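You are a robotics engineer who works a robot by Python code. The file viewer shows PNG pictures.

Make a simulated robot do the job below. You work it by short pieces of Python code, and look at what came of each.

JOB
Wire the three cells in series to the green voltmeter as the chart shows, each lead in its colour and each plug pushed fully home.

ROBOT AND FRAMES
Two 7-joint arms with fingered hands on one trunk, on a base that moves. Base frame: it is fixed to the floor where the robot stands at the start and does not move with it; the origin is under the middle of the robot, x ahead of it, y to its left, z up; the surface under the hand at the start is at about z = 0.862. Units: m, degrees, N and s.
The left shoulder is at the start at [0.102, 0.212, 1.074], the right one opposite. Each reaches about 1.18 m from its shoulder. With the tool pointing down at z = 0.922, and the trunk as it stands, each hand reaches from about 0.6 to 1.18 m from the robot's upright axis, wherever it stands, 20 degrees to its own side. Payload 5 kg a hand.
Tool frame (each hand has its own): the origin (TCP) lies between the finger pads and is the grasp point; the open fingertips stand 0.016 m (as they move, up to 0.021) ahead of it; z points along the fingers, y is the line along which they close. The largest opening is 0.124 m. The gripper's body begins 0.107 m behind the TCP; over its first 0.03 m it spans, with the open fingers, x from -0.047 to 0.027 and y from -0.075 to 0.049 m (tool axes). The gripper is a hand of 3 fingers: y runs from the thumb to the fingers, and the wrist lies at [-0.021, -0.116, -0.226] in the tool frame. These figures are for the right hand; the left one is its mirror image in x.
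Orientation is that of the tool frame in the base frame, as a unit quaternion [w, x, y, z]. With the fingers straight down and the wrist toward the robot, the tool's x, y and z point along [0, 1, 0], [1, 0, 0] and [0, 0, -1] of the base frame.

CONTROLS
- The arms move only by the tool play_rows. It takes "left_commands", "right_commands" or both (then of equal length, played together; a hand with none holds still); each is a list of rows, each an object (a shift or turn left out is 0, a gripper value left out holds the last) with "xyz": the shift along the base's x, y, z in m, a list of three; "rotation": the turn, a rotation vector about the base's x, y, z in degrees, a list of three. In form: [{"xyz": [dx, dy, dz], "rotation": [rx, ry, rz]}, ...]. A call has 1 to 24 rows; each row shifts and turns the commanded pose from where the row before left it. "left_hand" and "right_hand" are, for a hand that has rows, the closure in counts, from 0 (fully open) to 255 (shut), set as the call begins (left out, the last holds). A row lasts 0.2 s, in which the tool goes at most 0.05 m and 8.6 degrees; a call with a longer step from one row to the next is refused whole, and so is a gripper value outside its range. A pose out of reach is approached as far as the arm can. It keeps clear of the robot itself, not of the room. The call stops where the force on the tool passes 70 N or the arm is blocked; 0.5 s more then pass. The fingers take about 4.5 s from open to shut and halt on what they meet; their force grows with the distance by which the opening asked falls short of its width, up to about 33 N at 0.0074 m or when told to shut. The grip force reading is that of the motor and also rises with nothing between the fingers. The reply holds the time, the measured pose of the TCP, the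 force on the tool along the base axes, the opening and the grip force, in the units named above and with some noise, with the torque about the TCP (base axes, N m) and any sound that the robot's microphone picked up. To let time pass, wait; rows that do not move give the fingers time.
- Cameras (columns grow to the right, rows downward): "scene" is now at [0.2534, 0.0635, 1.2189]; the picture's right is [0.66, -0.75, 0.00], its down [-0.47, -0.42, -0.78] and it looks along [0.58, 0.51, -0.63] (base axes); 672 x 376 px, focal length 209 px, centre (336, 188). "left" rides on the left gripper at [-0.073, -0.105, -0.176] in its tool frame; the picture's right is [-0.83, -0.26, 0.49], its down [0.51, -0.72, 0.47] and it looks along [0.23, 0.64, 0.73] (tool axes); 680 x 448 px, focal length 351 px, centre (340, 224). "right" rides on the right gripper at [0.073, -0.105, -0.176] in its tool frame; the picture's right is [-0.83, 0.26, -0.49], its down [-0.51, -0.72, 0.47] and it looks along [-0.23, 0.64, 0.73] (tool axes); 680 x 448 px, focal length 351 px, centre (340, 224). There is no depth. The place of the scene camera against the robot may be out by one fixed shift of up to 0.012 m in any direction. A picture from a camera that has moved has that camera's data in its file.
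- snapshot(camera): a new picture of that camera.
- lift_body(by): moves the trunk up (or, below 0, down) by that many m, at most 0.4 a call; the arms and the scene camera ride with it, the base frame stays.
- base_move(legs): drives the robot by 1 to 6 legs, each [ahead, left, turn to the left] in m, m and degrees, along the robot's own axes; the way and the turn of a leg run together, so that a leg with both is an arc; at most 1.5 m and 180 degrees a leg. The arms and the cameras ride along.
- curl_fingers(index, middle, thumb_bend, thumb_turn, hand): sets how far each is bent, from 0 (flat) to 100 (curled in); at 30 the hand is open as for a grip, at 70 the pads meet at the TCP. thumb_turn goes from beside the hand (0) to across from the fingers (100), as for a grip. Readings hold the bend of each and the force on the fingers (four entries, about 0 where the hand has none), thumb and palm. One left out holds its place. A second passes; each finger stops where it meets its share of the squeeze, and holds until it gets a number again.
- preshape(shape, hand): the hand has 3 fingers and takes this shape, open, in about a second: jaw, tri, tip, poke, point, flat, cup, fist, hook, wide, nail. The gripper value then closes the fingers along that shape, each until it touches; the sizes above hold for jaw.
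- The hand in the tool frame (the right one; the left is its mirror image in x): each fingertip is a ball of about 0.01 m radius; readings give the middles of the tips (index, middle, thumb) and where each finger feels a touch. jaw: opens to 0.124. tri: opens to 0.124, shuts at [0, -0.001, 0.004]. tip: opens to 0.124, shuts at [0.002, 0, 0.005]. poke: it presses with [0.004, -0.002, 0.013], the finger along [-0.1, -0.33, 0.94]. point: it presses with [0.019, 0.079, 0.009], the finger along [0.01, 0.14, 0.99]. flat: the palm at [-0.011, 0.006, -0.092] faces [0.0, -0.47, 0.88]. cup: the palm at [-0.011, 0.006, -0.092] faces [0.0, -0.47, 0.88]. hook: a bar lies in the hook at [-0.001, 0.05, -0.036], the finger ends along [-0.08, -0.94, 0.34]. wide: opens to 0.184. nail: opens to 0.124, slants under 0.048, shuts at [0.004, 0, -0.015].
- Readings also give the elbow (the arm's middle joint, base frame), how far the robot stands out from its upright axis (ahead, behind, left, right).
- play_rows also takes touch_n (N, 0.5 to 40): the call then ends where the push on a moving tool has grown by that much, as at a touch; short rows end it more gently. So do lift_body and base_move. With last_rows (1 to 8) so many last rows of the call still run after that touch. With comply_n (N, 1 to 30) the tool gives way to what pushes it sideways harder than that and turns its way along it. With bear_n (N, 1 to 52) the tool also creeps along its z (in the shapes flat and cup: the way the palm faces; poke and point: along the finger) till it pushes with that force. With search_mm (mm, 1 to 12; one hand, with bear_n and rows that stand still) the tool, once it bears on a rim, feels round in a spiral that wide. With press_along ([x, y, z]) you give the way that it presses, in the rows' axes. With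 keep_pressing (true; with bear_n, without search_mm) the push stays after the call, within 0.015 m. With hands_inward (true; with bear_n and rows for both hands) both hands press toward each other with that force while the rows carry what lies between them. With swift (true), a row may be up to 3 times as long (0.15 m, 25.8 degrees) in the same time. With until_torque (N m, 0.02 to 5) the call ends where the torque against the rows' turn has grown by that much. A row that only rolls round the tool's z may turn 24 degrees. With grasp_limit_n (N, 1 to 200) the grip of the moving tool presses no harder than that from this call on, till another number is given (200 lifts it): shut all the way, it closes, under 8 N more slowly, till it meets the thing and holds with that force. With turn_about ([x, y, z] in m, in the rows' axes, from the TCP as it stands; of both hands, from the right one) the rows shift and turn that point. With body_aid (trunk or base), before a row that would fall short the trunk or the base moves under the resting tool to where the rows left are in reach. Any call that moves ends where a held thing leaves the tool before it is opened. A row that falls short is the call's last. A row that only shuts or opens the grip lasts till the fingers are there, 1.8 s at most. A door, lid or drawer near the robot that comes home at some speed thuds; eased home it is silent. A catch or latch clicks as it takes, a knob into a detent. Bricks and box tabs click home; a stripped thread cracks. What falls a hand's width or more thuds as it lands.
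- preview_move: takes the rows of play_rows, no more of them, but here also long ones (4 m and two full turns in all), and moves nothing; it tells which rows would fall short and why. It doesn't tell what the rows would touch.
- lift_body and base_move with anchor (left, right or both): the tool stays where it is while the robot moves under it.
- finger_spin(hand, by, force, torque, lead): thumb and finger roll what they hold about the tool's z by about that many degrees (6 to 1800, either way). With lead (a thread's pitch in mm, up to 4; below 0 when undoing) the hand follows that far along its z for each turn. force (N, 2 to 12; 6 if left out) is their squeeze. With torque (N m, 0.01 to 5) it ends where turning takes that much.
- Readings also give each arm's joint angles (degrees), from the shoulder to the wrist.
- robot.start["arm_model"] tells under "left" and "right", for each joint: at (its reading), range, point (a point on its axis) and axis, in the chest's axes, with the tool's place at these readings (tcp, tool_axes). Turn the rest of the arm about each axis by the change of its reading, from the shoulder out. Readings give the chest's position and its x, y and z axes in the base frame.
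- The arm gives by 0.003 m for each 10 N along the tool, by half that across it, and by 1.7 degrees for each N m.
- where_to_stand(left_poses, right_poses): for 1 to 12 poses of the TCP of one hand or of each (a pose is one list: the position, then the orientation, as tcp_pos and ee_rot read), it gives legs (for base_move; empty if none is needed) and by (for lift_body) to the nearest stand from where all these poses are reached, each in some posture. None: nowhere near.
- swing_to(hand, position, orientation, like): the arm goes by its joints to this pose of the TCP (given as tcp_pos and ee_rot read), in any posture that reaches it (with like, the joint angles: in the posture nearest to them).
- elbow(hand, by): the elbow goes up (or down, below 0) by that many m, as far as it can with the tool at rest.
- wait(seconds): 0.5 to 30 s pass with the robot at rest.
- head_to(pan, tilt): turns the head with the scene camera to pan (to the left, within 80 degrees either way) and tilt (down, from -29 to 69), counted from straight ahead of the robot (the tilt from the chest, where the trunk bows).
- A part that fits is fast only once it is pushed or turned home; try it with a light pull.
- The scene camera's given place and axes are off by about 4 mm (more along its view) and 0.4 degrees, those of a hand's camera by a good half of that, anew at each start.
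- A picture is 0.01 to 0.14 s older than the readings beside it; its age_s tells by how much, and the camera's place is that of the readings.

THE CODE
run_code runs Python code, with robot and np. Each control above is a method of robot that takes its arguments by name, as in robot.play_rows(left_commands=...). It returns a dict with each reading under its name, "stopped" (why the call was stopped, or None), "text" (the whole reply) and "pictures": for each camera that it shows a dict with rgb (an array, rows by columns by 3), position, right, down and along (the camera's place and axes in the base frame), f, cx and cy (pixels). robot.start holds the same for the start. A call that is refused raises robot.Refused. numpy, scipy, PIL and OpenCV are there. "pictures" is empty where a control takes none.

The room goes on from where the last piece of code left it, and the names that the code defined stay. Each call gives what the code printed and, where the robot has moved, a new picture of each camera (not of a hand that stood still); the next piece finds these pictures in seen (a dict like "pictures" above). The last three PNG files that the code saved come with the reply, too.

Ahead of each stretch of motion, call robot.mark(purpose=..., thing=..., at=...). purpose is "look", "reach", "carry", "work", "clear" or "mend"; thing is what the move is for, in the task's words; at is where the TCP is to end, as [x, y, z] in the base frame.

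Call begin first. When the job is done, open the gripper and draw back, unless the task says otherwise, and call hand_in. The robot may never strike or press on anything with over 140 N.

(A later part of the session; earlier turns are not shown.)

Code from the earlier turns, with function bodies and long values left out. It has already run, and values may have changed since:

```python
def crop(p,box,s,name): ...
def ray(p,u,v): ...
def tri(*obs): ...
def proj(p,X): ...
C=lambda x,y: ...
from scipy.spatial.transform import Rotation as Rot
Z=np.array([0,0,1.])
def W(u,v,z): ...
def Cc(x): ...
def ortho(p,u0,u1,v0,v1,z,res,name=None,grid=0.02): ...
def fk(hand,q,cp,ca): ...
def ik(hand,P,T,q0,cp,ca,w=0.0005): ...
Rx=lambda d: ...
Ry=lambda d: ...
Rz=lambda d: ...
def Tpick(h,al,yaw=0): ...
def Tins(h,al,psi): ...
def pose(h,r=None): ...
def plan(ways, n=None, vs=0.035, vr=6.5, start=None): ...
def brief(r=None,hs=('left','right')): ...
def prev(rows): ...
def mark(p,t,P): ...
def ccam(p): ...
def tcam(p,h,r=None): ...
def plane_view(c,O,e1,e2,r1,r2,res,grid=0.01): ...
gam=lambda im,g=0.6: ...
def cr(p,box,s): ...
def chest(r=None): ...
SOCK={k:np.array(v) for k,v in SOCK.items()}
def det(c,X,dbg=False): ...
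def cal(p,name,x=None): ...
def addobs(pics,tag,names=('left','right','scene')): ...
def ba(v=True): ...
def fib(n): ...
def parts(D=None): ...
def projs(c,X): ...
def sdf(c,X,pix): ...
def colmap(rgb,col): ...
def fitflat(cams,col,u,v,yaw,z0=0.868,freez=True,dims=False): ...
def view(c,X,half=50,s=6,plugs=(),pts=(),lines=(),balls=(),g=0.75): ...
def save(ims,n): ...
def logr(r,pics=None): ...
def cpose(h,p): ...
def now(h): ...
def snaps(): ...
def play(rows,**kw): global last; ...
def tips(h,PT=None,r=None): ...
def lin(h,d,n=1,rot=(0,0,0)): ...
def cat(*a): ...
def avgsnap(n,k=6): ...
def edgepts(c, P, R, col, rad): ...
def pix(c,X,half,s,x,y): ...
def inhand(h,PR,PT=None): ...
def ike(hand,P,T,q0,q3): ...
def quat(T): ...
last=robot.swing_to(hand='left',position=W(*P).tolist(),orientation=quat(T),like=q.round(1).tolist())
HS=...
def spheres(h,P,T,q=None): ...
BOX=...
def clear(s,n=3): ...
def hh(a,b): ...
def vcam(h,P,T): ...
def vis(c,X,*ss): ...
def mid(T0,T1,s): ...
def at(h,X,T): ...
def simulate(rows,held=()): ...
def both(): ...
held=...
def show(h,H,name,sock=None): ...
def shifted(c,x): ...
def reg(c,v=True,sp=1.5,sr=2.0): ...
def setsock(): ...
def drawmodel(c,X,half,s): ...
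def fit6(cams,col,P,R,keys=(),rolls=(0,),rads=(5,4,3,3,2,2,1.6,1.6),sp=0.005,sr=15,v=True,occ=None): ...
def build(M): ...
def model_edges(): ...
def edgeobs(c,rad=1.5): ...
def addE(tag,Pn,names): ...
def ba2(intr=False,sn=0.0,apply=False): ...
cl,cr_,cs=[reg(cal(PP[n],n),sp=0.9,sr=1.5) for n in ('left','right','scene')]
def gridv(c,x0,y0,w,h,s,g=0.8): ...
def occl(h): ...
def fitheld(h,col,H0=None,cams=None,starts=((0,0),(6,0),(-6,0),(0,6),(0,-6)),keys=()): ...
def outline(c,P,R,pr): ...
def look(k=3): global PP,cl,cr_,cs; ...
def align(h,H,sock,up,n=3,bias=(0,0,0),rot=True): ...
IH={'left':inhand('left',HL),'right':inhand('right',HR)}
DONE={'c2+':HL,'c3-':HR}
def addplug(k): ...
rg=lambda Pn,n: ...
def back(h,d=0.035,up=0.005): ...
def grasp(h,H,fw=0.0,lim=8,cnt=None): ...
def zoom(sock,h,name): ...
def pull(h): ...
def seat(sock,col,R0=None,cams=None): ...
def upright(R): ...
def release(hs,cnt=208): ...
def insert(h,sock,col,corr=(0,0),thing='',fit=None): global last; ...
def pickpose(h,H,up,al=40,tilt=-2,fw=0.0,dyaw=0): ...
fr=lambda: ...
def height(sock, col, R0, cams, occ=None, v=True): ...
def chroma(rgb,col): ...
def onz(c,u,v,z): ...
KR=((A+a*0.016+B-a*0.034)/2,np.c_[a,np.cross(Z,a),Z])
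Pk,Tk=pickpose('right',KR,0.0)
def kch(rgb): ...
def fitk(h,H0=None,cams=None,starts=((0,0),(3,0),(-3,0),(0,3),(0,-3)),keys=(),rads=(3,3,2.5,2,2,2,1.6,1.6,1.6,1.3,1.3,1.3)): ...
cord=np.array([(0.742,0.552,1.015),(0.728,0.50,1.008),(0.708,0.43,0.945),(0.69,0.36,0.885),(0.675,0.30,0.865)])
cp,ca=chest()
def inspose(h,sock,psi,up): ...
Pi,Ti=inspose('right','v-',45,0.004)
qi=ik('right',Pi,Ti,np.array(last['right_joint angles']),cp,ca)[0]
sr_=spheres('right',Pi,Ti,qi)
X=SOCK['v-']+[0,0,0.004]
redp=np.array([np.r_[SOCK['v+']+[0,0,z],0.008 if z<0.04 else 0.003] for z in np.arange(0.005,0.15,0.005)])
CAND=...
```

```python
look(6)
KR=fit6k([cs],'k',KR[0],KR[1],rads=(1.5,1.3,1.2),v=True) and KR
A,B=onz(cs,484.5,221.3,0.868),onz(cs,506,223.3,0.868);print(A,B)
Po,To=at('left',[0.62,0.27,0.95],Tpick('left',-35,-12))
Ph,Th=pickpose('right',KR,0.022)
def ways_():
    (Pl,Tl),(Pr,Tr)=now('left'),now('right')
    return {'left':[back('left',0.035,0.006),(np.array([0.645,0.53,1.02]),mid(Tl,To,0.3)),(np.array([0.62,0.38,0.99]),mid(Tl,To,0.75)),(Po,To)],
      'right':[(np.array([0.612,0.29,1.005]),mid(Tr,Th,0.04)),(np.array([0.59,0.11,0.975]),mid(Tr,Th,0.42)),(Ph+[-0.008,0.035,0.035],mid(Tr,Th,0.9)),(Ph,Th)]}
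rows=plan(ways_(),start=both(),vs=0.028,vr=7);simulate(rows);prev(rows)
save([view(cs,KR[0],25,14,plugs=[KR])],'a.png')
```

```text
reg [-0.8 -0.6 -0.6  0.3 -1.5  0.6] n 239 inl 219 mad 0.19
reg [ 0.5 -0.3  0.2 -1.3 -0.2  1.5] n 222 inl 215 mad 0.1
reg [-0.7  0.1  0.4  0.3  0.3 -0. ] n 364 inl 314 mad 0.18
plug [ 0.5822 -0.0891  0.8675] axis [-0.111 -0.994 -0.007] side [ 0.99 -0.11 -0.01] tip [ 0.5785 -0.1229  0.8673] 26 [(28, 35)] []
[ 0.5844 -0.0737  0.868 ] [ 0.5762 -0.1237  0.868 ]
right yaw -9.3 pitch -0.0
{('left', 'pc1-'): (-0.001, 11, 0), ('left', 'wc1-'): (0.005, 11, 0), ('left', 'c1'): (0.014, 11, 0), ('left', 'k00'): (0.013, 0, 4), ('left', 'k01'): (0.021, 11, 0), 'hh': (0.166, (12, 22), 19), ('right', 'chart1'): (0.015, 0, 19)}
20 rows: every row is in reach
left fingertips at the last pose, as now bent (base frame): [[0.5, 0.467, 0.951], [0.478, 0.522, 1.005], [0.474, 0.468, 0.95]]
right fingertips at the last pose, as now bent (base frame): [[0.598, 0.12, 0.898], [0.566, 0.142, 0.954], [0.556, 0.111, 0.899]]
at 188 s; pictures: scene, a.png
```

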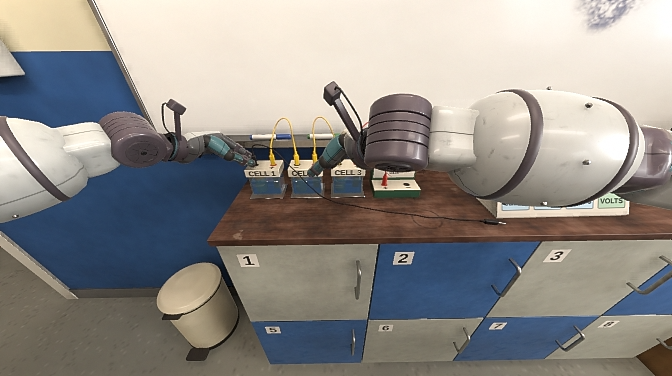

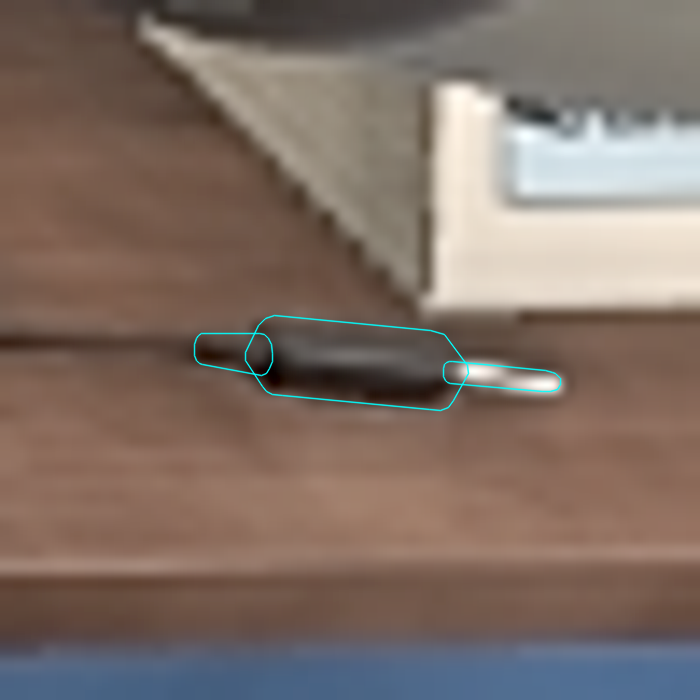

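```python
a=np.array([-0.13,-0.9915,0]);KR=(np.array([0.582,-0.0895,0.868]),np.c_[a,np.cross(Z,a),Z]);Ph,Th=pickpose('right',KR,0.022)
mark('clear','black lead, plug in cell 1 minus',back('left')[0])
release(['left'])
rows=plan(ways_(),start=both(),vs=0.028,vr=7)
mark('reach','black lead, right plug',Ph)
r=play(rows)
look(4)
H=fit6k([cr_,cs,cl],'k',KR[0],KR[1],rads=(6,5,4,3,2,2,1.6,1.6))
print(tips('right'))
save([view(cr_,KR[0],50,7,plugs=[H]),view(cs,KR[0],25,14,plugs=[H]),view(cl,KR[0],25,14,plugs=[H])],'a.png')
```

```text
right yaw -7.5 pitch -0.0
t 189.3 stopped: None
  >> left joints allow a turn about the tool's z of: [20.0, -150.0]
left P [0.7383 0.562  0.9746] z [ 0.261 -0.744 -0.615] y [ 0.936  0.352 -0.028] F [-0.7 -0.6 -0.3] M [-0.02 -0.03  0.01] w 0.0251 f 0.1 [0.0, 0.0, 0.0, 0.1, 0.0, 0.0]
    tips [[-0.0027, 0.0206, 0.0049], [0.0116, -0.0038, -0.0595], [-0.0001, -0.0234, 0.0035]] q [132.6, 69.8, -94.3, 109.5, 70.7, -33.7, 91.5] elb [0.2  0.96 1.1 ]
t 193.8 stopped: None
  >> left joints allow a turn about the tool's z of: [220.0, -150.0]
  >> right joints allow a turn about the tool's z of: [70.0, -200.0]
left P [0.6199 0.274  0.9527] z [-0.117 -0.564 -0.818] y [ 0.979 -0.205  0.002] F [ 0.7  1.1 -0.3] M [-0.    0.02 -0.02] w 0.025 f 0.1 [0.0, 0.0, 0.1, 0.1, 0.0, 0.0]
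    tips [[-0.0027, 0.0206, 0.0049], [0.013, -0.0047, -0.0572], [-0.0001, -0.0234, 0.0035]] q [136.1, 47.0, -95.1, 117.1, 73.6, -43.6, 80.4] elb [0.36 0.85 1.13]
right P [ 0.5832 -0.0891  0.9012] z [-0.057 -0.642 -0.765] y [ 0.991 -0.13   0.036] F [ 0.1 -0.  -1. ] M [-0.    0.02  0.04] w 0.0236 f 0.0 [0.1, 0.0, 0.0, 0.1, 0.0, 0.1]
    tips [[0.0022, 0.0206, 0.0047], [-0.0132, -0.0047, -0.057], [0.0009, -0.0222, 0.0027]] q [142.1, 63.0, -106.8, 126.4, 42.7, -101.1, 53.8] elb [ 0.24 -0.32  1.13]
reg [ 0.4  0.3  0.9  0.6 -0.6  0.3] n 183 inl 183 mad 0.1
reg [0. 0. 0. 0. 0. 0.] n 0 inl 0 mad None
reg [-0.2 -0.1  0.1  0.9  0.2 -0.3] n 383 inl 341 mad 0.2
plug [ 0.5826 -0.0897  0.869 ] axis [-0.124 -0.99  -0.068] side [ 0.96 -0.14  0.24] tip [ 0.5784 -0.1234  0.8667] 95 [(88, 111), (9, 35), (24, 69)] []
[[ 0.6049 -0.0914  0.8992]
 [ 0.5816 -0.0599  0.9553]
 [ 0.5625 -0.0854  0.9   ]]
at 194 s; pictures: scene, right, left
```

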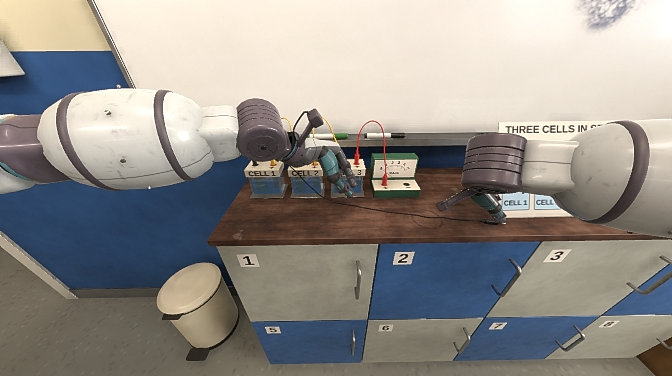

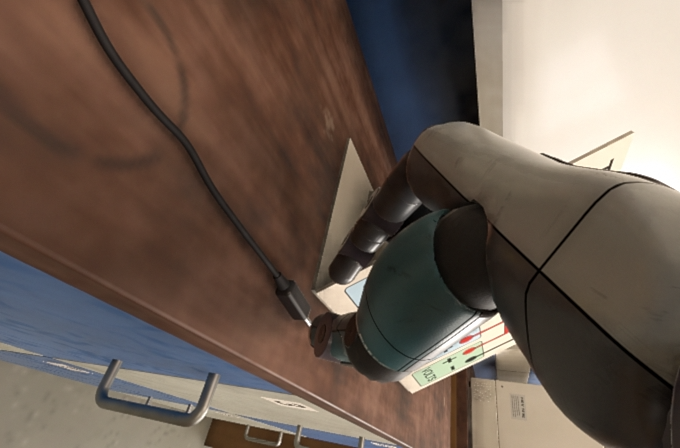

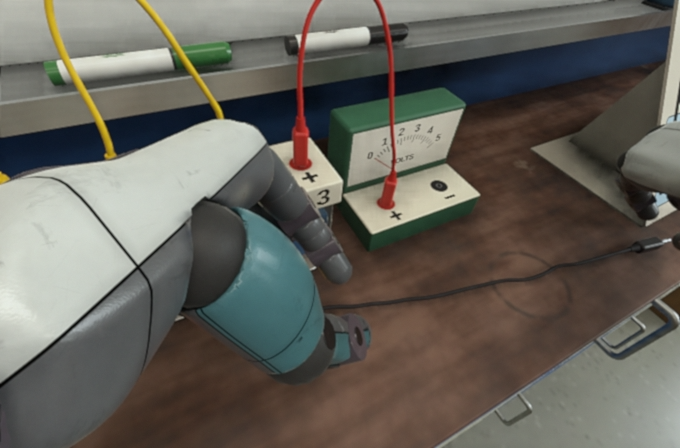

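```python
HR=H
save([view(cr_,KR[0],50,7,plugs=[H],pts=[(0.602,-0.117,0.862)]),view(cl,KR[0],25,14,plugs=[H],pts=[(0.602,-0.117,0.862)])],'a.png')
height('v+','r',upright(DONE['v+'][1]+1e-9),[cl,cs]);height('c3+','r',upright(DONE['c3+'][1]+1e-9),[cl,cs])
save([gridv(cl,280,100,200,130,7)],'b.png')
```

```text
v+ [(30.9, np.float64(-2.0), -10), (47.1, np.float64(-1.8), -10)]
c3+ [(33.9, np.float64(2.2), 0), (56.1, np.float64(-1.4), 5)]
at 194 s; pictures: a.png, b.png
```

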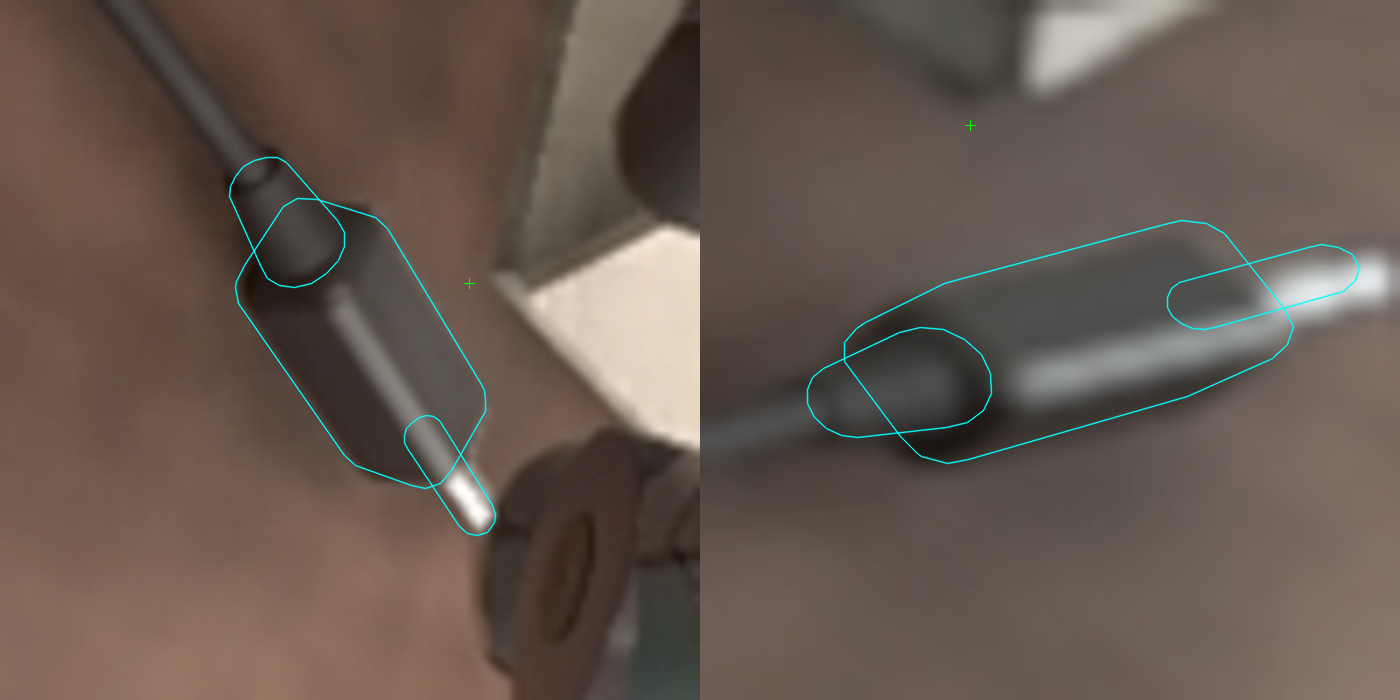

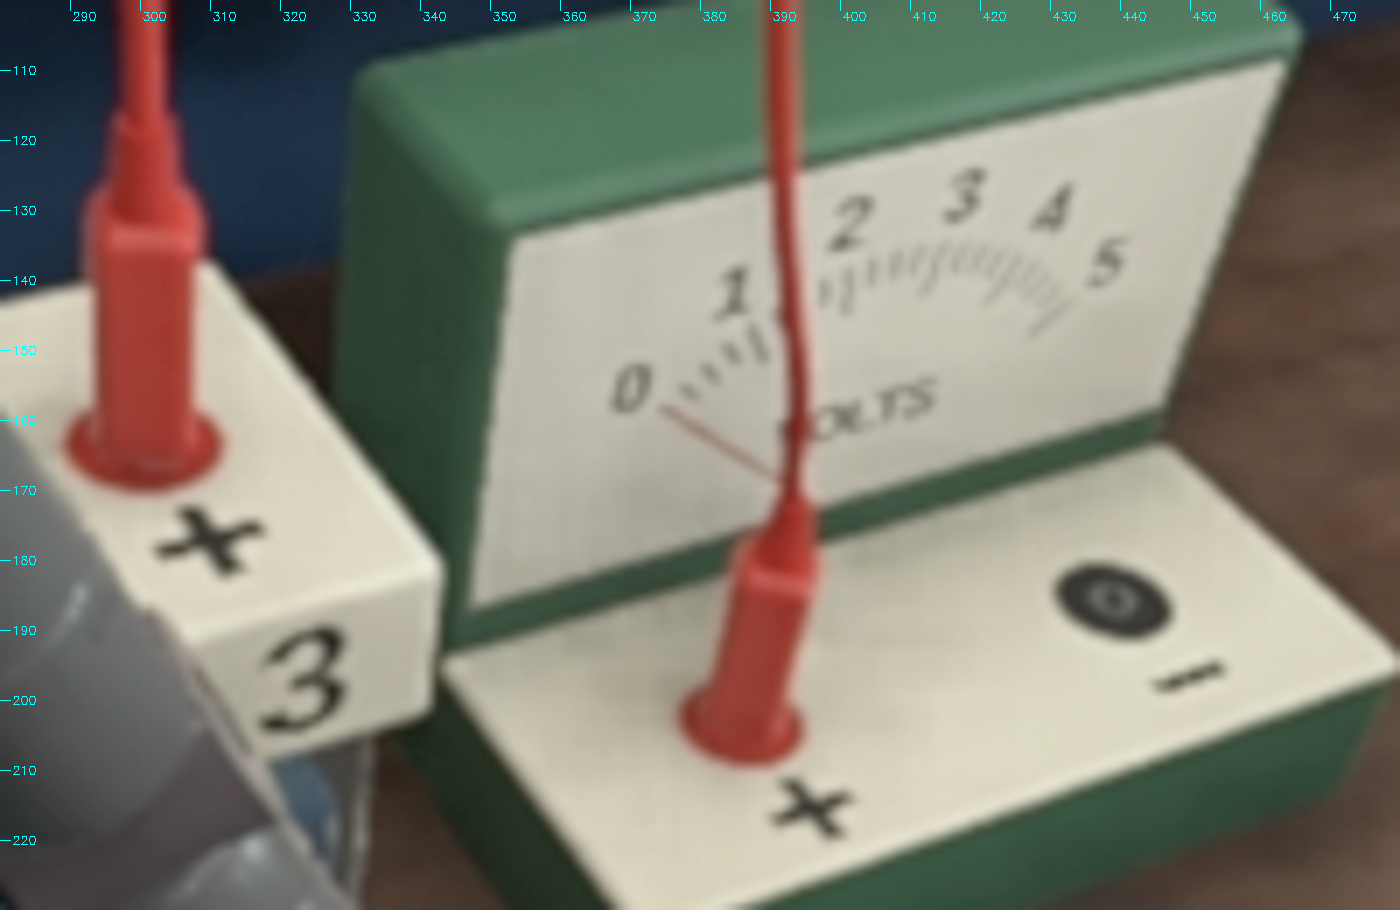

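```python
KR=(np.array([0.5828,-0.0900,0.868]),KR[1])
mark('reach','black lead, right plug',now('right')[0]+[0,0,-0.024])
r=grasp('right',KR)
look()
print(inhand('right',KR))
save([view(cr_,KR[0],50,7,plugs=[KR]),view(cl,KR[0],25,14,plugs=[KR])],'a.png')
save([view(cl,SOCK[k]+[0,0,0.02],35,10,plugs=[(SOCK[k]+[0,0,0.016],upright(DONE[k][1]+1e-9))]) for k in ('c3+','v+')],'b.png')
```

```text
d [-0.0009 -0.0016 -0.0186]
t 196.4 stopped: stopped in row 10 (right hand): the force on the tool changed by as much as was asked; the commanded pose now lies on the row's line, as far along as the tool got
  >> right_touch: [-, -, [0.0043, -0.0261, 0.0165]]
  >> right joints allow a turn about the tool's z of: [70.0, -210.0]
  >> stopped in row 10 (right hand): the force on the tool changed by as much as was asked; the commanded pose now lies on the row's line, as far along as the tool got
right P [ 0.581  -0.0885  0.8794] z [-0.061 -0.64  -0.766] y [ 0.991 -0.133  0.033] F [-0.4  0.7  1.8] M [0.03 0.02 0.01] w 0.022 f 0.1 [0.0, 0.0, 0.0, 0.0, 1.7, 0.1]
    tips [[0.0022, 0.0206, 0.0047], [-0.0132, -0.0047, -0.057], [-0.0002, -0.0221, 0.0036]] q [139.7, 63.2, -107.3, 126.7, 40.5, -100.4, 55.3] elb [ 0.24 -0.31  1.12]
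[[ 0.6024 -0.0922  0.8744]
 [ 0.5599 -0.0877  0.8753]]
t 198.7 stopped: None
  >> left_mean force: [0.12, 0.06, 0.08]
  >> right_mean force: [-0.25, 0.01, 2.72]
  >> right_touch: [[0.0042, 0.0104, 0.0087], -, [0.0005, -0.006, 0.0041]]
  >> right joints allow a turn about the tool's z of: [70.0, -210.0]
right P [ 0.5816 -0.0883  0.8795] z [-0.056 -0.643 -0.764] y [ 0.991 -0.13   0.037] F [0.5 0.4 2.1] M [ 0.   -0.08 -0.01] w 0.0088 f 8.5 [9.4, 0.0, 0.1, 0.0, 6.1, 0.1]
    tips [[0.003, 0.0131, 0.0056], [-0.0133, -0.0027, -0.0696], [0.0003, -0.0141, 0.0028]] q [139.6, 63.1, -107.3, 126.7, 40.3, -100.4, 55.4] elb [ 0.24 -0.32  1.12]
[[ 0.5962 -0.0903  0.8737]
 [ 0.5691 -0.087   0.8766]]
reg [-0.7  0.7 -0.3 -0.8  0.6  0.3] n 184 inl 181 mad 0.1
reg [0. 0. 0. 0. 0. 0.] n 0 inl 0 mad None
reg [-0.2 -0.1  0.   0.7  0.3 -0.2] n 381 inl 337 mad 0.2
(array([ 0.0052, -0.0004,  0.0106]), array([[-0.7663,  0.0256, -0.6419],
       [ 0.0018,  0.9993,  0.0376],
       [ 0.6424,  0.0277, -0.7658]]))
at 199 s; pictures: scene, right, a.png, b.png
```

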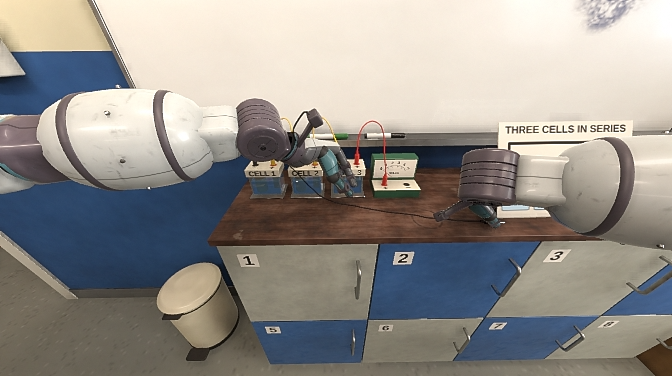

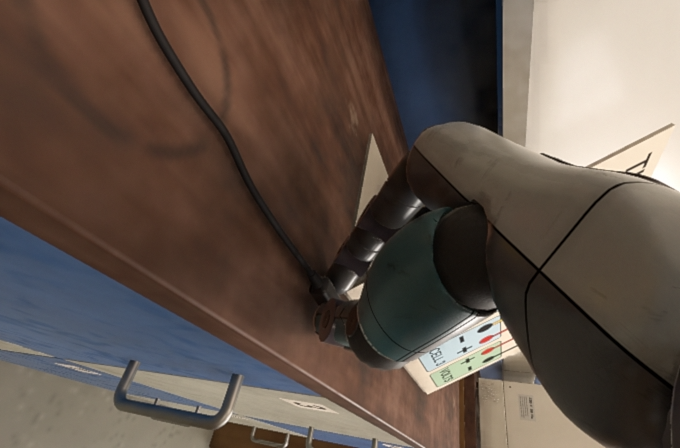

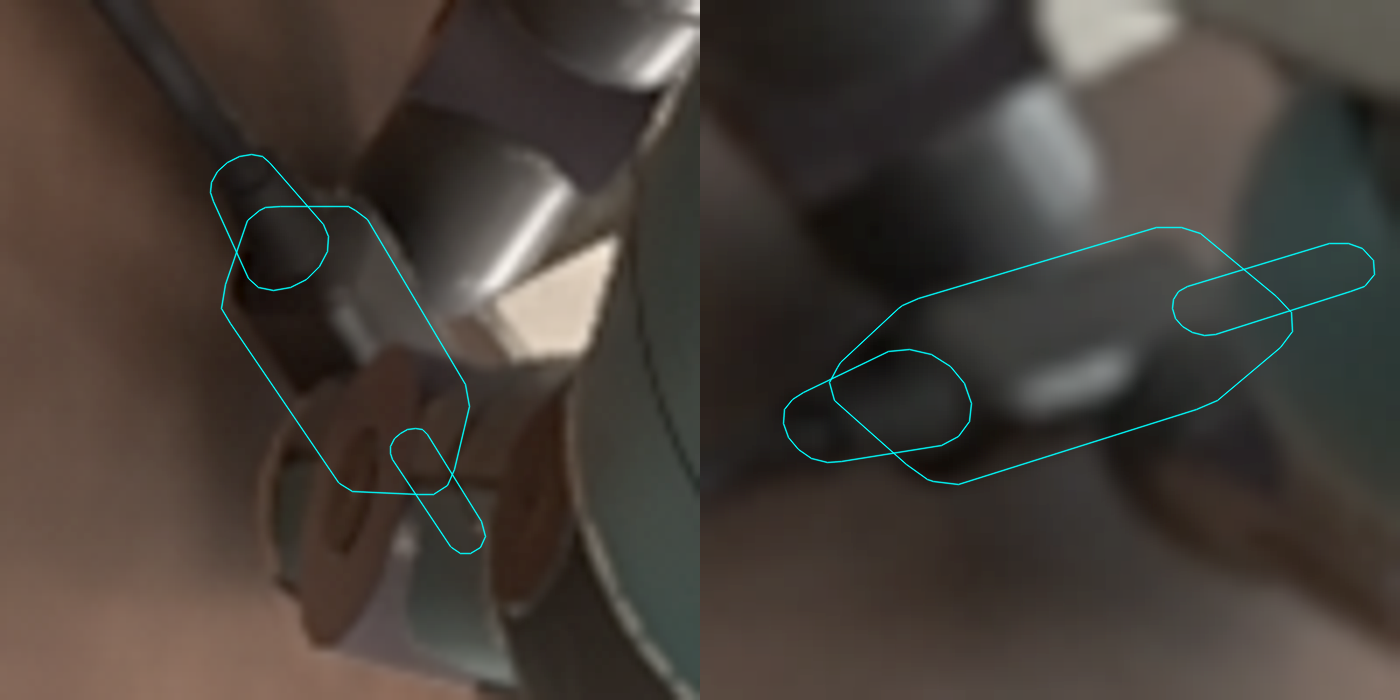

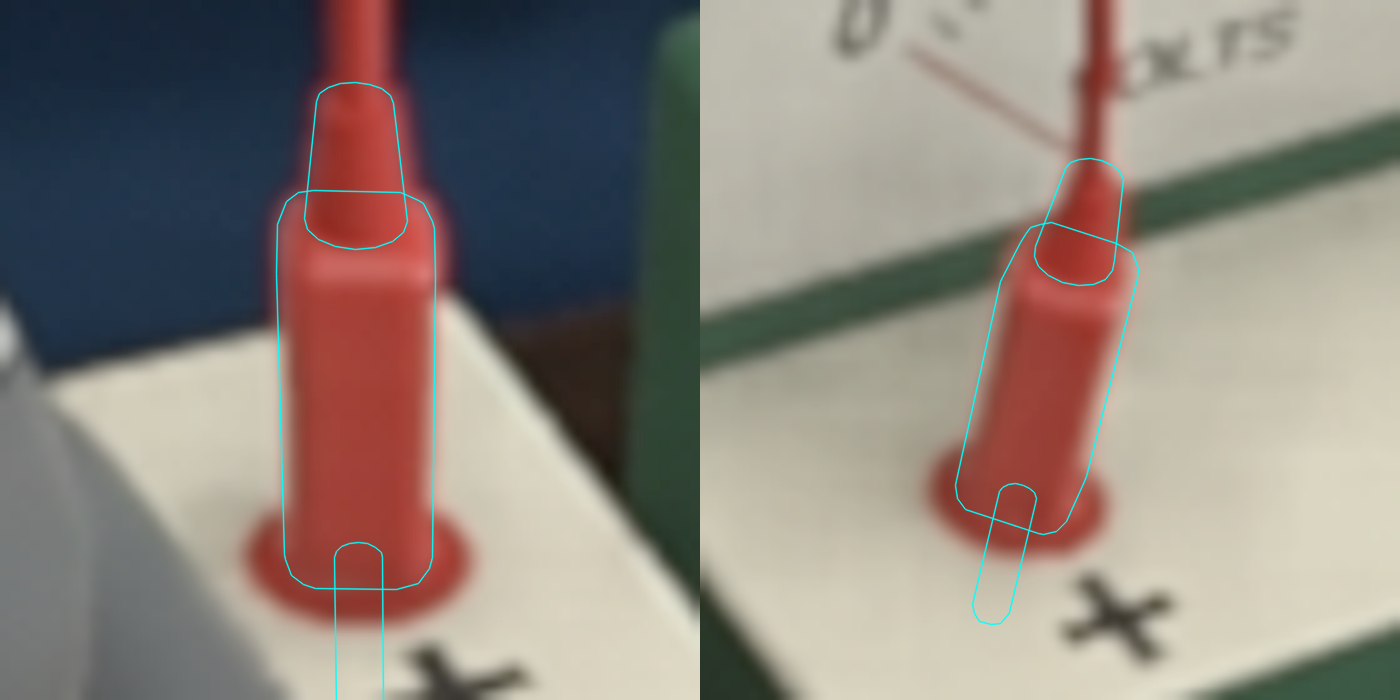

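```python
IH['right']=(np.array([0.0055,0.0,0.0095]),inhand('right',KR)[1])
P,T=now('right');P1,T1=inspose('right','v-',45,0.009)
ways={'right':[(P+[0,0.006,0.025],T),(np.array([0.605,-0.01,0.945]),mid(T,T1,0.35)),(P1+[-0.045,-0.015,0.024],mid(T,T1,0.92)),(P1,T1)]}
rows=plan(ways,start=both(),vs=0.022,vr=6.5);simulate(rows,held=('right',));r=prev(rows)
```

```text
{('right', 'top'): (0.014, 0, 0), ('right', 'chart1'): (0.017, 0, 0), 'hh': (0.153, (22, 22), 7), ('right', 'm'): (0.01, 30, 18), ('right', 'mp'): (0.008, 1, 18)}
19 rows: every row is in reach
right fingertips at the last pose, as now bent (base frame): [[0.665, 0.324, 0.933], [0.622, 0.269, 0.969], [0.639, 0.332, 0.932]]
at 199 s; pictures: scene
```

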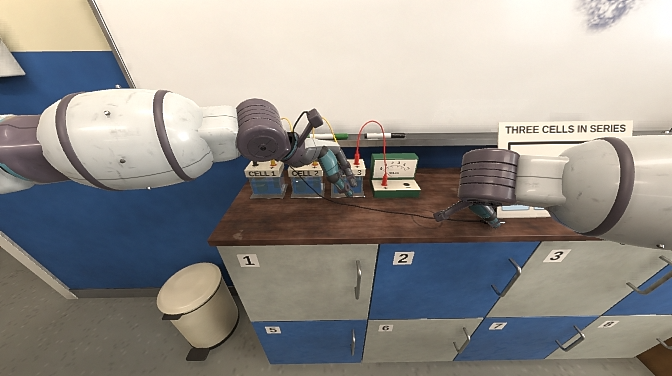

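```python
P1,T1=inspose('right',SOCK['v-']+[-0.001,0,0],44,0.009)
ways={'right':[(P+[0,0.006,0.025],T),(np.array([0.605,-0.01,0.945]),mid(T,T1,0.35)),(P1+[-0.045,-0.015,0.024],mid(T,T1,0.92)),(P1,T1)]}
rows=plan(ways,start=both(),vs=0.022,vr=6.5)
mark('carry','black lead, right plug to voltmeter minus',P1)
r=play(rows,grasp_limit_n=20)
look(6)
H=fitk('right',rads=(6,5,4,3,3,2.5,2,2,1.6,1.6,1.3,1.3));print(held('right')[0])
show('right',H,'a.png','v-');zoom('v-','right','b.png')
```

```text
t 203.1 stopped: None
  >> right_touch: [[0.0033, 0.0078, 0.0047], -, [0.0016, -0.005, 0.0044]]
  >> right joints allow a turn about the tool's z of: [70.0, -360.0]
right P [0.7198 0.0825 0.9332] z [ 0.545  0.536 -0.645] y [ 0.697 -0.717 -0.008] F [ 0.3  0.3 -0.7] M [ 0.04 -0.01  0.02] w 0.0096 f 8.6 [8.1, 0.1, 0.1, 0.0, 8.1, 0.1]
    tips [[0.0027, 0.0145, 0.0052], [-0.0132, -0.0025, -0.072], [0.0003, -0.0141, 0.0028]] q [124.0, 64.1, -88.4, 122.1, 34.1, -62.9, 135.5] elb [ 0.24 -0.32  1.07]
reg [-0.7  0.5 -0.1 -0.4  0.8  0.1] n 174 inl 172 mad 0.1
reg [-1.6  0.4  0.6  0.4 -0.2  1.2] n 91 inl 72 mad 0.23
reg [-0.4 -0.   0.1  0.3 -0.  -0.1] n 396 inl 348 mad 0.19
right plug [0.7285 0.0891 0.9303] axis [-0.038 -0.029 -0.999] side [ 0.64 -0.77 -0.  ] tip [0.7272 0.0881 0.8963] 78 [(50, 85), (44, 119)] []
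right plug [0.7283 0.0891 0.9304] axis [-0.042 -0.029 -0.999] side [ 0.66 -0.75 -0.01] tip [0.7269 0.0881 0.8964] 78 [(49, 85), (44, 119)] []
right plug [0.7283 0.0891 0.9304] axis [-0.039 -0.029 -0.999] side [ 0.66 -0.75 -0.  ] tip [0.727  0.0881 0.8964] 77 [(49, 85), (44, 119)] []
right plug [0.7285 0.0891 0.9303] axis [-0.035 -0.031 -0.999] side [ 0.63 -0.78  0.  ] tip [0.7273 0.088  0.8963] 77 [(49, 85), (42, 119)] []
right plug [0.7283 0.0891 0.9303] axis [-0.04  -0.029 -0.999] side [ 0.67 -0.75 -0.01] tip [0.727  0.0882 0.8964] 77 [(49, 85), (44, 119)] []
[0.7293 0.0898 0.9307]
at 203 s; pictures: scene, right, a.png, b.png
```

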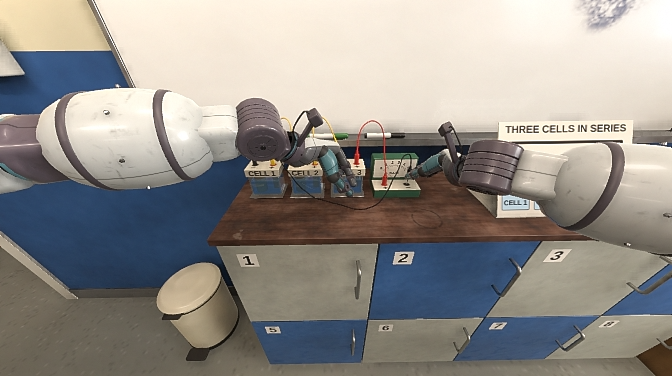

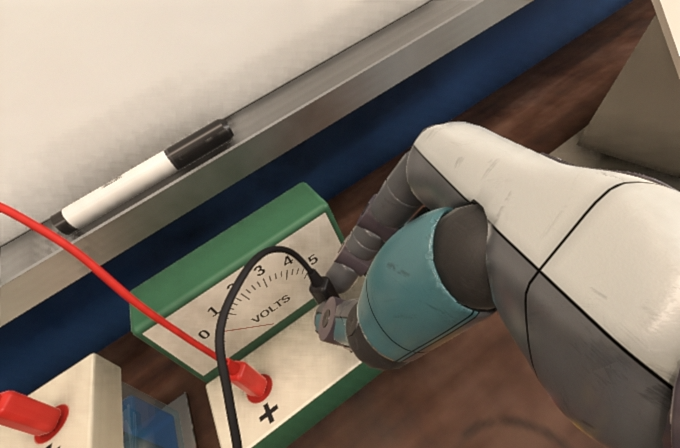

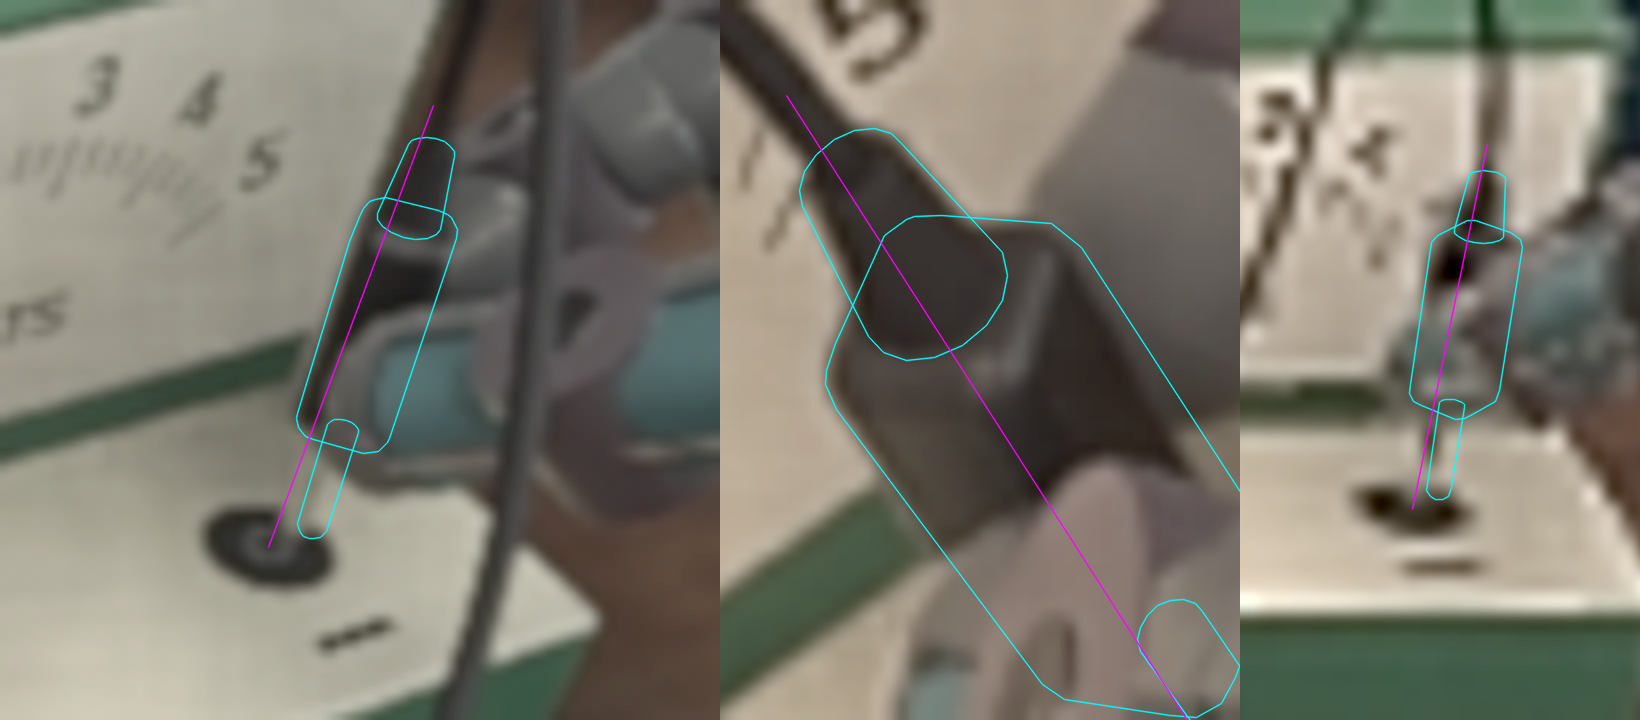

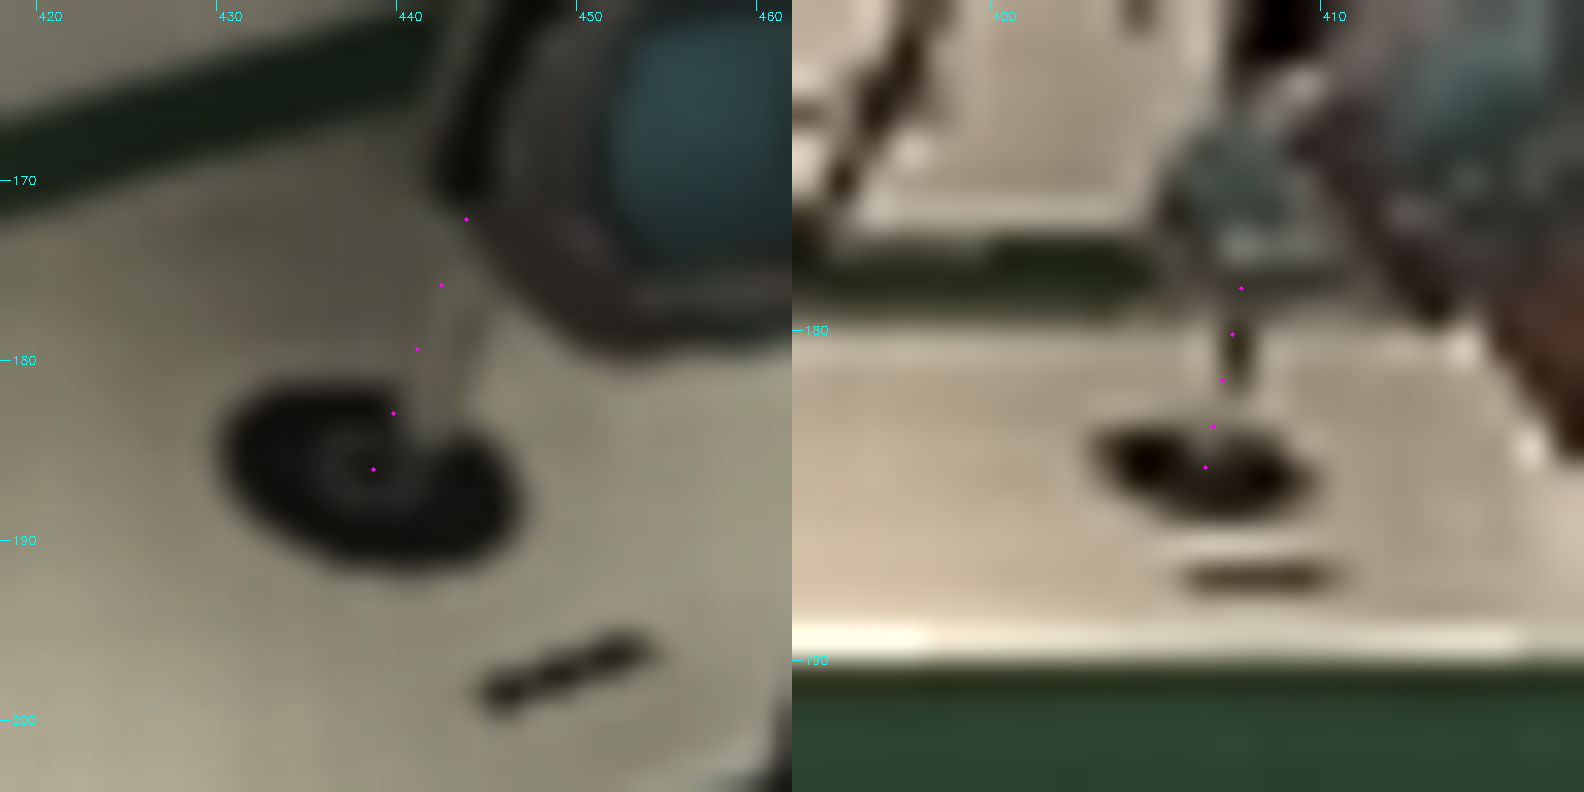

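```python
H1=H
keys=[(cl,0.034,441.9,184.5,(0.2,0.6)),(cl,0.0245,443.6,178.0,(0.25,1.0)),(cs,0.024,407.45,180.7,(0.2,1.0)),(cs,0.034,406.9,183.4,(0.3,0.7))]
H=fitk('right',H1,keys=keys)
print(projs(cl,SOCK['v-']+[0,0,0.0005]),projs(cs,SOCK['v-']+[0,0,0.0005]))
print(tri((cl,441.9,184.5),(cs,406.9,183.4)),tri((cl,438.4,186.2),(cs,406.4,184.4)))
show('right',H,'a.png','v-')
save([view(cr_,SOCK['v+']+[0,0,0.02],35,10,plugs=[(SOCK['v+']+[0,0,0.016],upright(DONE['v+'][1]+1e-9))]),gridv(cl,430,165,35,35,20,0.7)],'b.png')
```

```text
right plug [0.7302 0.0903 0.9307] axis [-0.075  0.013 -0.997] side [ 0.62 -0.78 -0.06] tip [0.7276 0.0907 0.8968] 34 [(12, 86), (25, 122)] [[0.2, -0.3], [-0.3, 0.4], [-0.1, 0.2], [-0.1, -0.0]]
right plug [0.73   0.0904 0.9304] axis [-0.064  0.003 -0.998] side [ 0.6  -0.8  -0.04] tip [0.7278 0.0905 0.8965] 26 [(10, 86), (17, 120)] [[0.2, -0.4], [-0.3, 0.2], [-0.1, 0.1], [-0.2, -0.1]]
right plug [0.7299 0.0904 0.9304] axis [-0.062  0.001 -0.998] side [ 0.61 -0.79 -0.04] tip [0.7278 0.0904 0.8965] 25 [(10, 86), (14, 120)] [[0.2, -0.4], [-0.3, 0.2], [-0.1, 0.1], [-0.2, -0.1]]
right plug [0.73   0.0904 0.9304] axis [-0.063  0.001 -0.998] side [ 0.6  -0.8  -0.04] tip [0.7278 0.0904 0.8965] 25 [(10, 86), (15, 120)] [[0.2, -0.4], [-0.3, 0.2], [-0.1, 0.1], [-0.2, -0.1]]
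right plug [0.7285 0.0923 0.9308] axis [-0.019 -0.054 -0.998] side [ 0.64 -0.77  0.03] tip [0.7278 0.0905 0.8968] 15 [(11, 84), (4, 118)] [[0.1, -0.1], [-0.2, 0.1], [0.0, 0.1], [-0.2, -0.0]]
[438.7252 186.0615] [406.5234 184.152 ]
(array([0.7273, 0.0911, 0.8974]), [0.0002, 0.0002]) (array([0.7316, 0.0903, 0.8911]), [0.0003, 0.0003])
at 203 s; pictures: a.png, b.png
```

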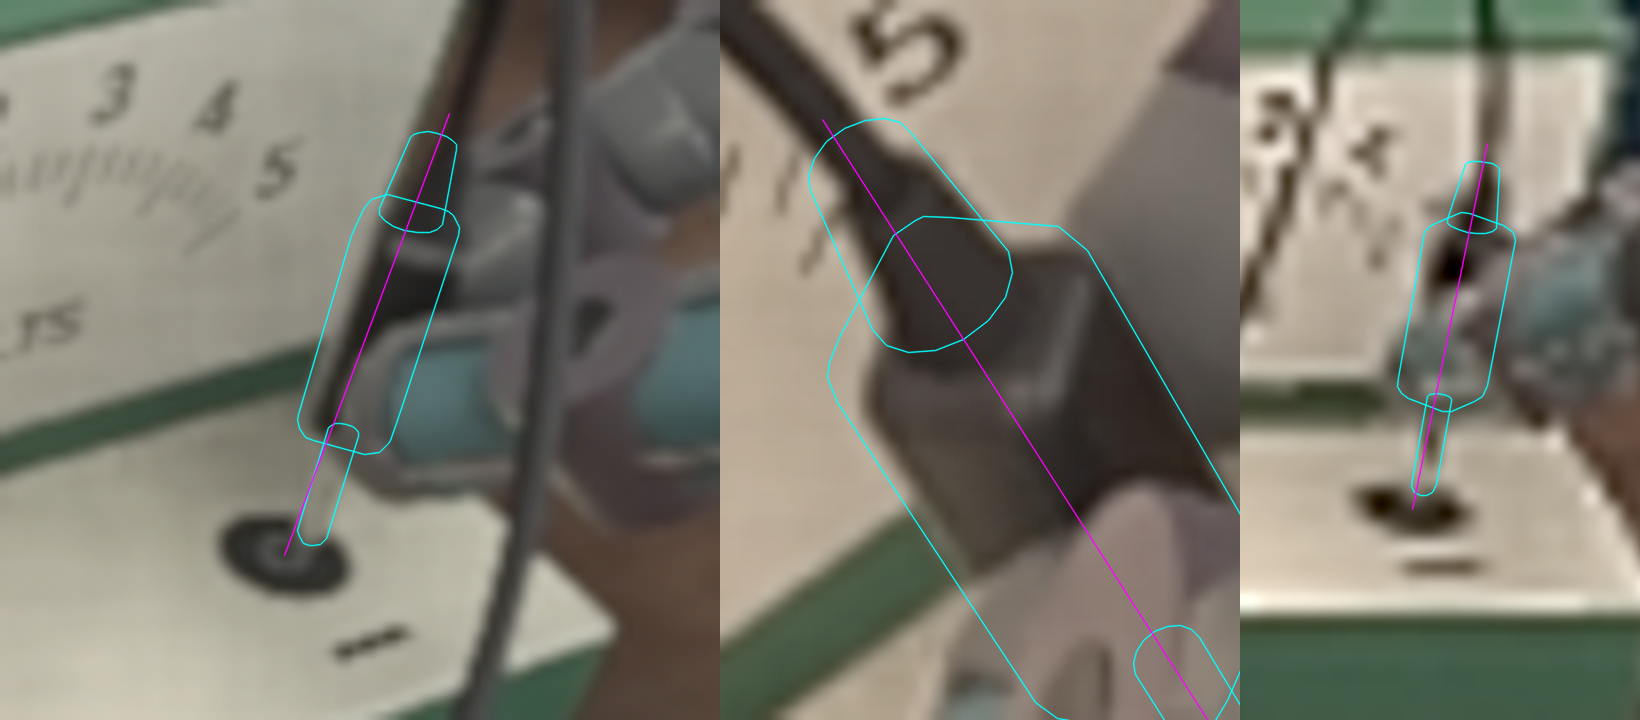

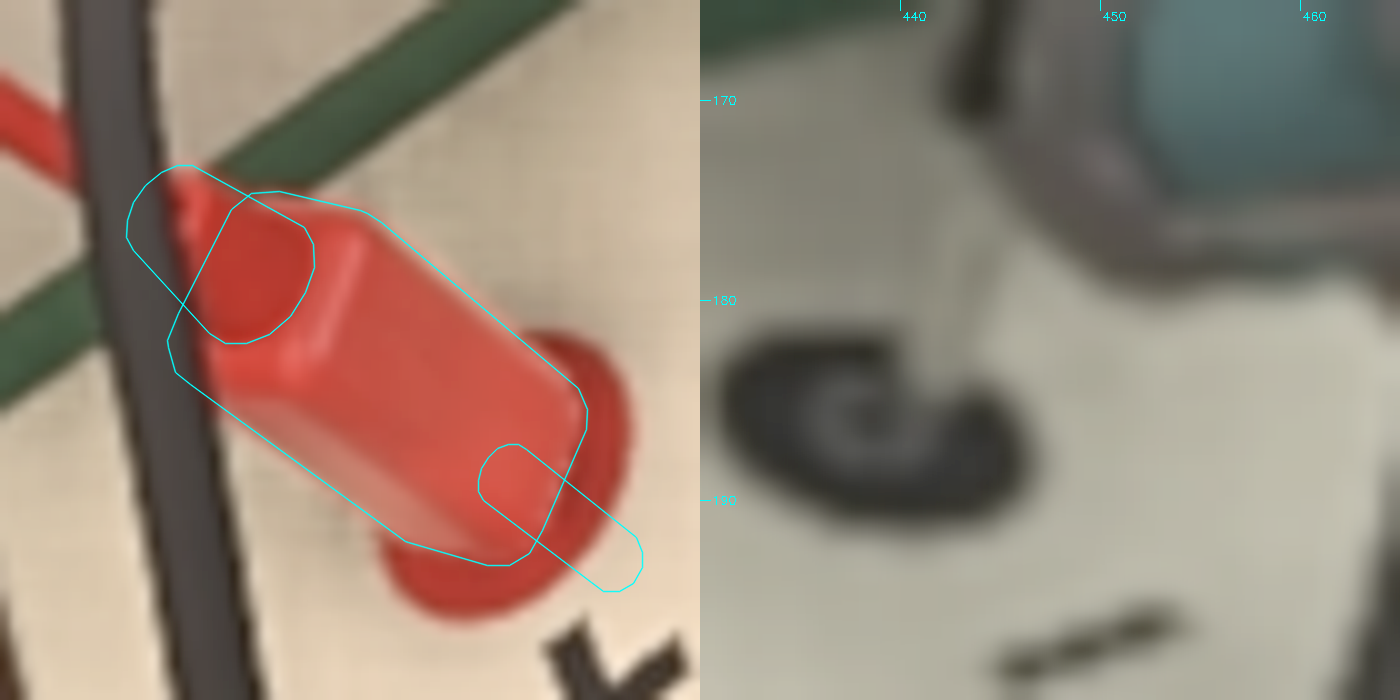

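```python
def through(top,tip,R):
    a=tip-top;a/=np.linalg.norm(a);y=R[:,1]-a*(a@R[:,1]);y/=np.linalg.norm(y);return tip-a*0.034,np.c_[a,y,np.cross(a,y)]
H0=through(H1[0]-H1[1][:,0]*0.018,np.array([0.7277,0.0904,0.8964]),H1[1]);print(H0[0],H0[1][:,0])
H=fitk('right',H0,keys=keys,starts=((0,0),(1,0),(-1,0),(0,1),(0,-1)),rads=(5,4,3,3,2.5,2,2,1.6,1.6,1.3,1.3))
show('right',H,'a.png','v-');print(inhand('right',H))
```

```text
[0.7286 0.0899 0.9304] [-0.0276  0.0149 -0.9995]
right plug [0.7288 0.0903 0.9309] axis [-0.035  0.018 -0.999] side [ 0.61 -0.79 -0.04] tip [0.7276 0.0909 0.8969] 47 [(19, 87), (31, 119)] [[0.3, -0.3], [-0.5, 0.2], [-0.1, 0.1], [-0.1, -0.0]]
right plug [0.7287 0.0903 0.9309] axis [-0.035  0.018 -0.999] side [ 0.61 -0.79 -0.04] tip [0.7276 0.0909 0.8969] 47 [(19, 87), (31, 119)] [[0.3, -0.3], [-0.5, 0.2], [-0.1, 0.1], [-0.1, -0.0]]
right plug [0.7288 0.0903 0.9309] axis [-0.035  0.018 -0.999] side [ 0.61 -0.8  -0.04] tip [0.7276 0.0909 0.8969] 47 [(19, 87), (31, 119)] [[0.3, -0.3], [-0.5, 0.2], [-0.1, 0.1], [-0.1, -0.0]]
right plug [0.7288 0.0903 0.9309] axis [-0.035  0.018 -0.999] side [ 0.6  -0.8  -0.04] tip [0.7276 0.0909 0.8969] 47 [(19, 87), (31, 119)] [[0.3, -0.3], [-0.5, 0.2], [-0.1, 0.1], [-0.1, -0.0]]
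right plug [0.7289 0.0902 0.9308] axis [-0.037  0.017 -0.999] side [ 0.56 -0.83 -0.04] tip [0.7277 0.0908 0.8969] 46 [(20, 86), (31, 120)] [[0.3, -0.3], [-0.5, 0.2], [-0.1, 0.1], [-0.1, -0.0]]
(array([ 0.0056, -0.0007,  0.0093]), array([[-0.7737, -0.0949, -0.6264],
       [-0.028 ,  0.9929, -0.1158],
       [ 0.6329, -0.072 , -0.7709]]))
at 203 s; pictures: a.png
```

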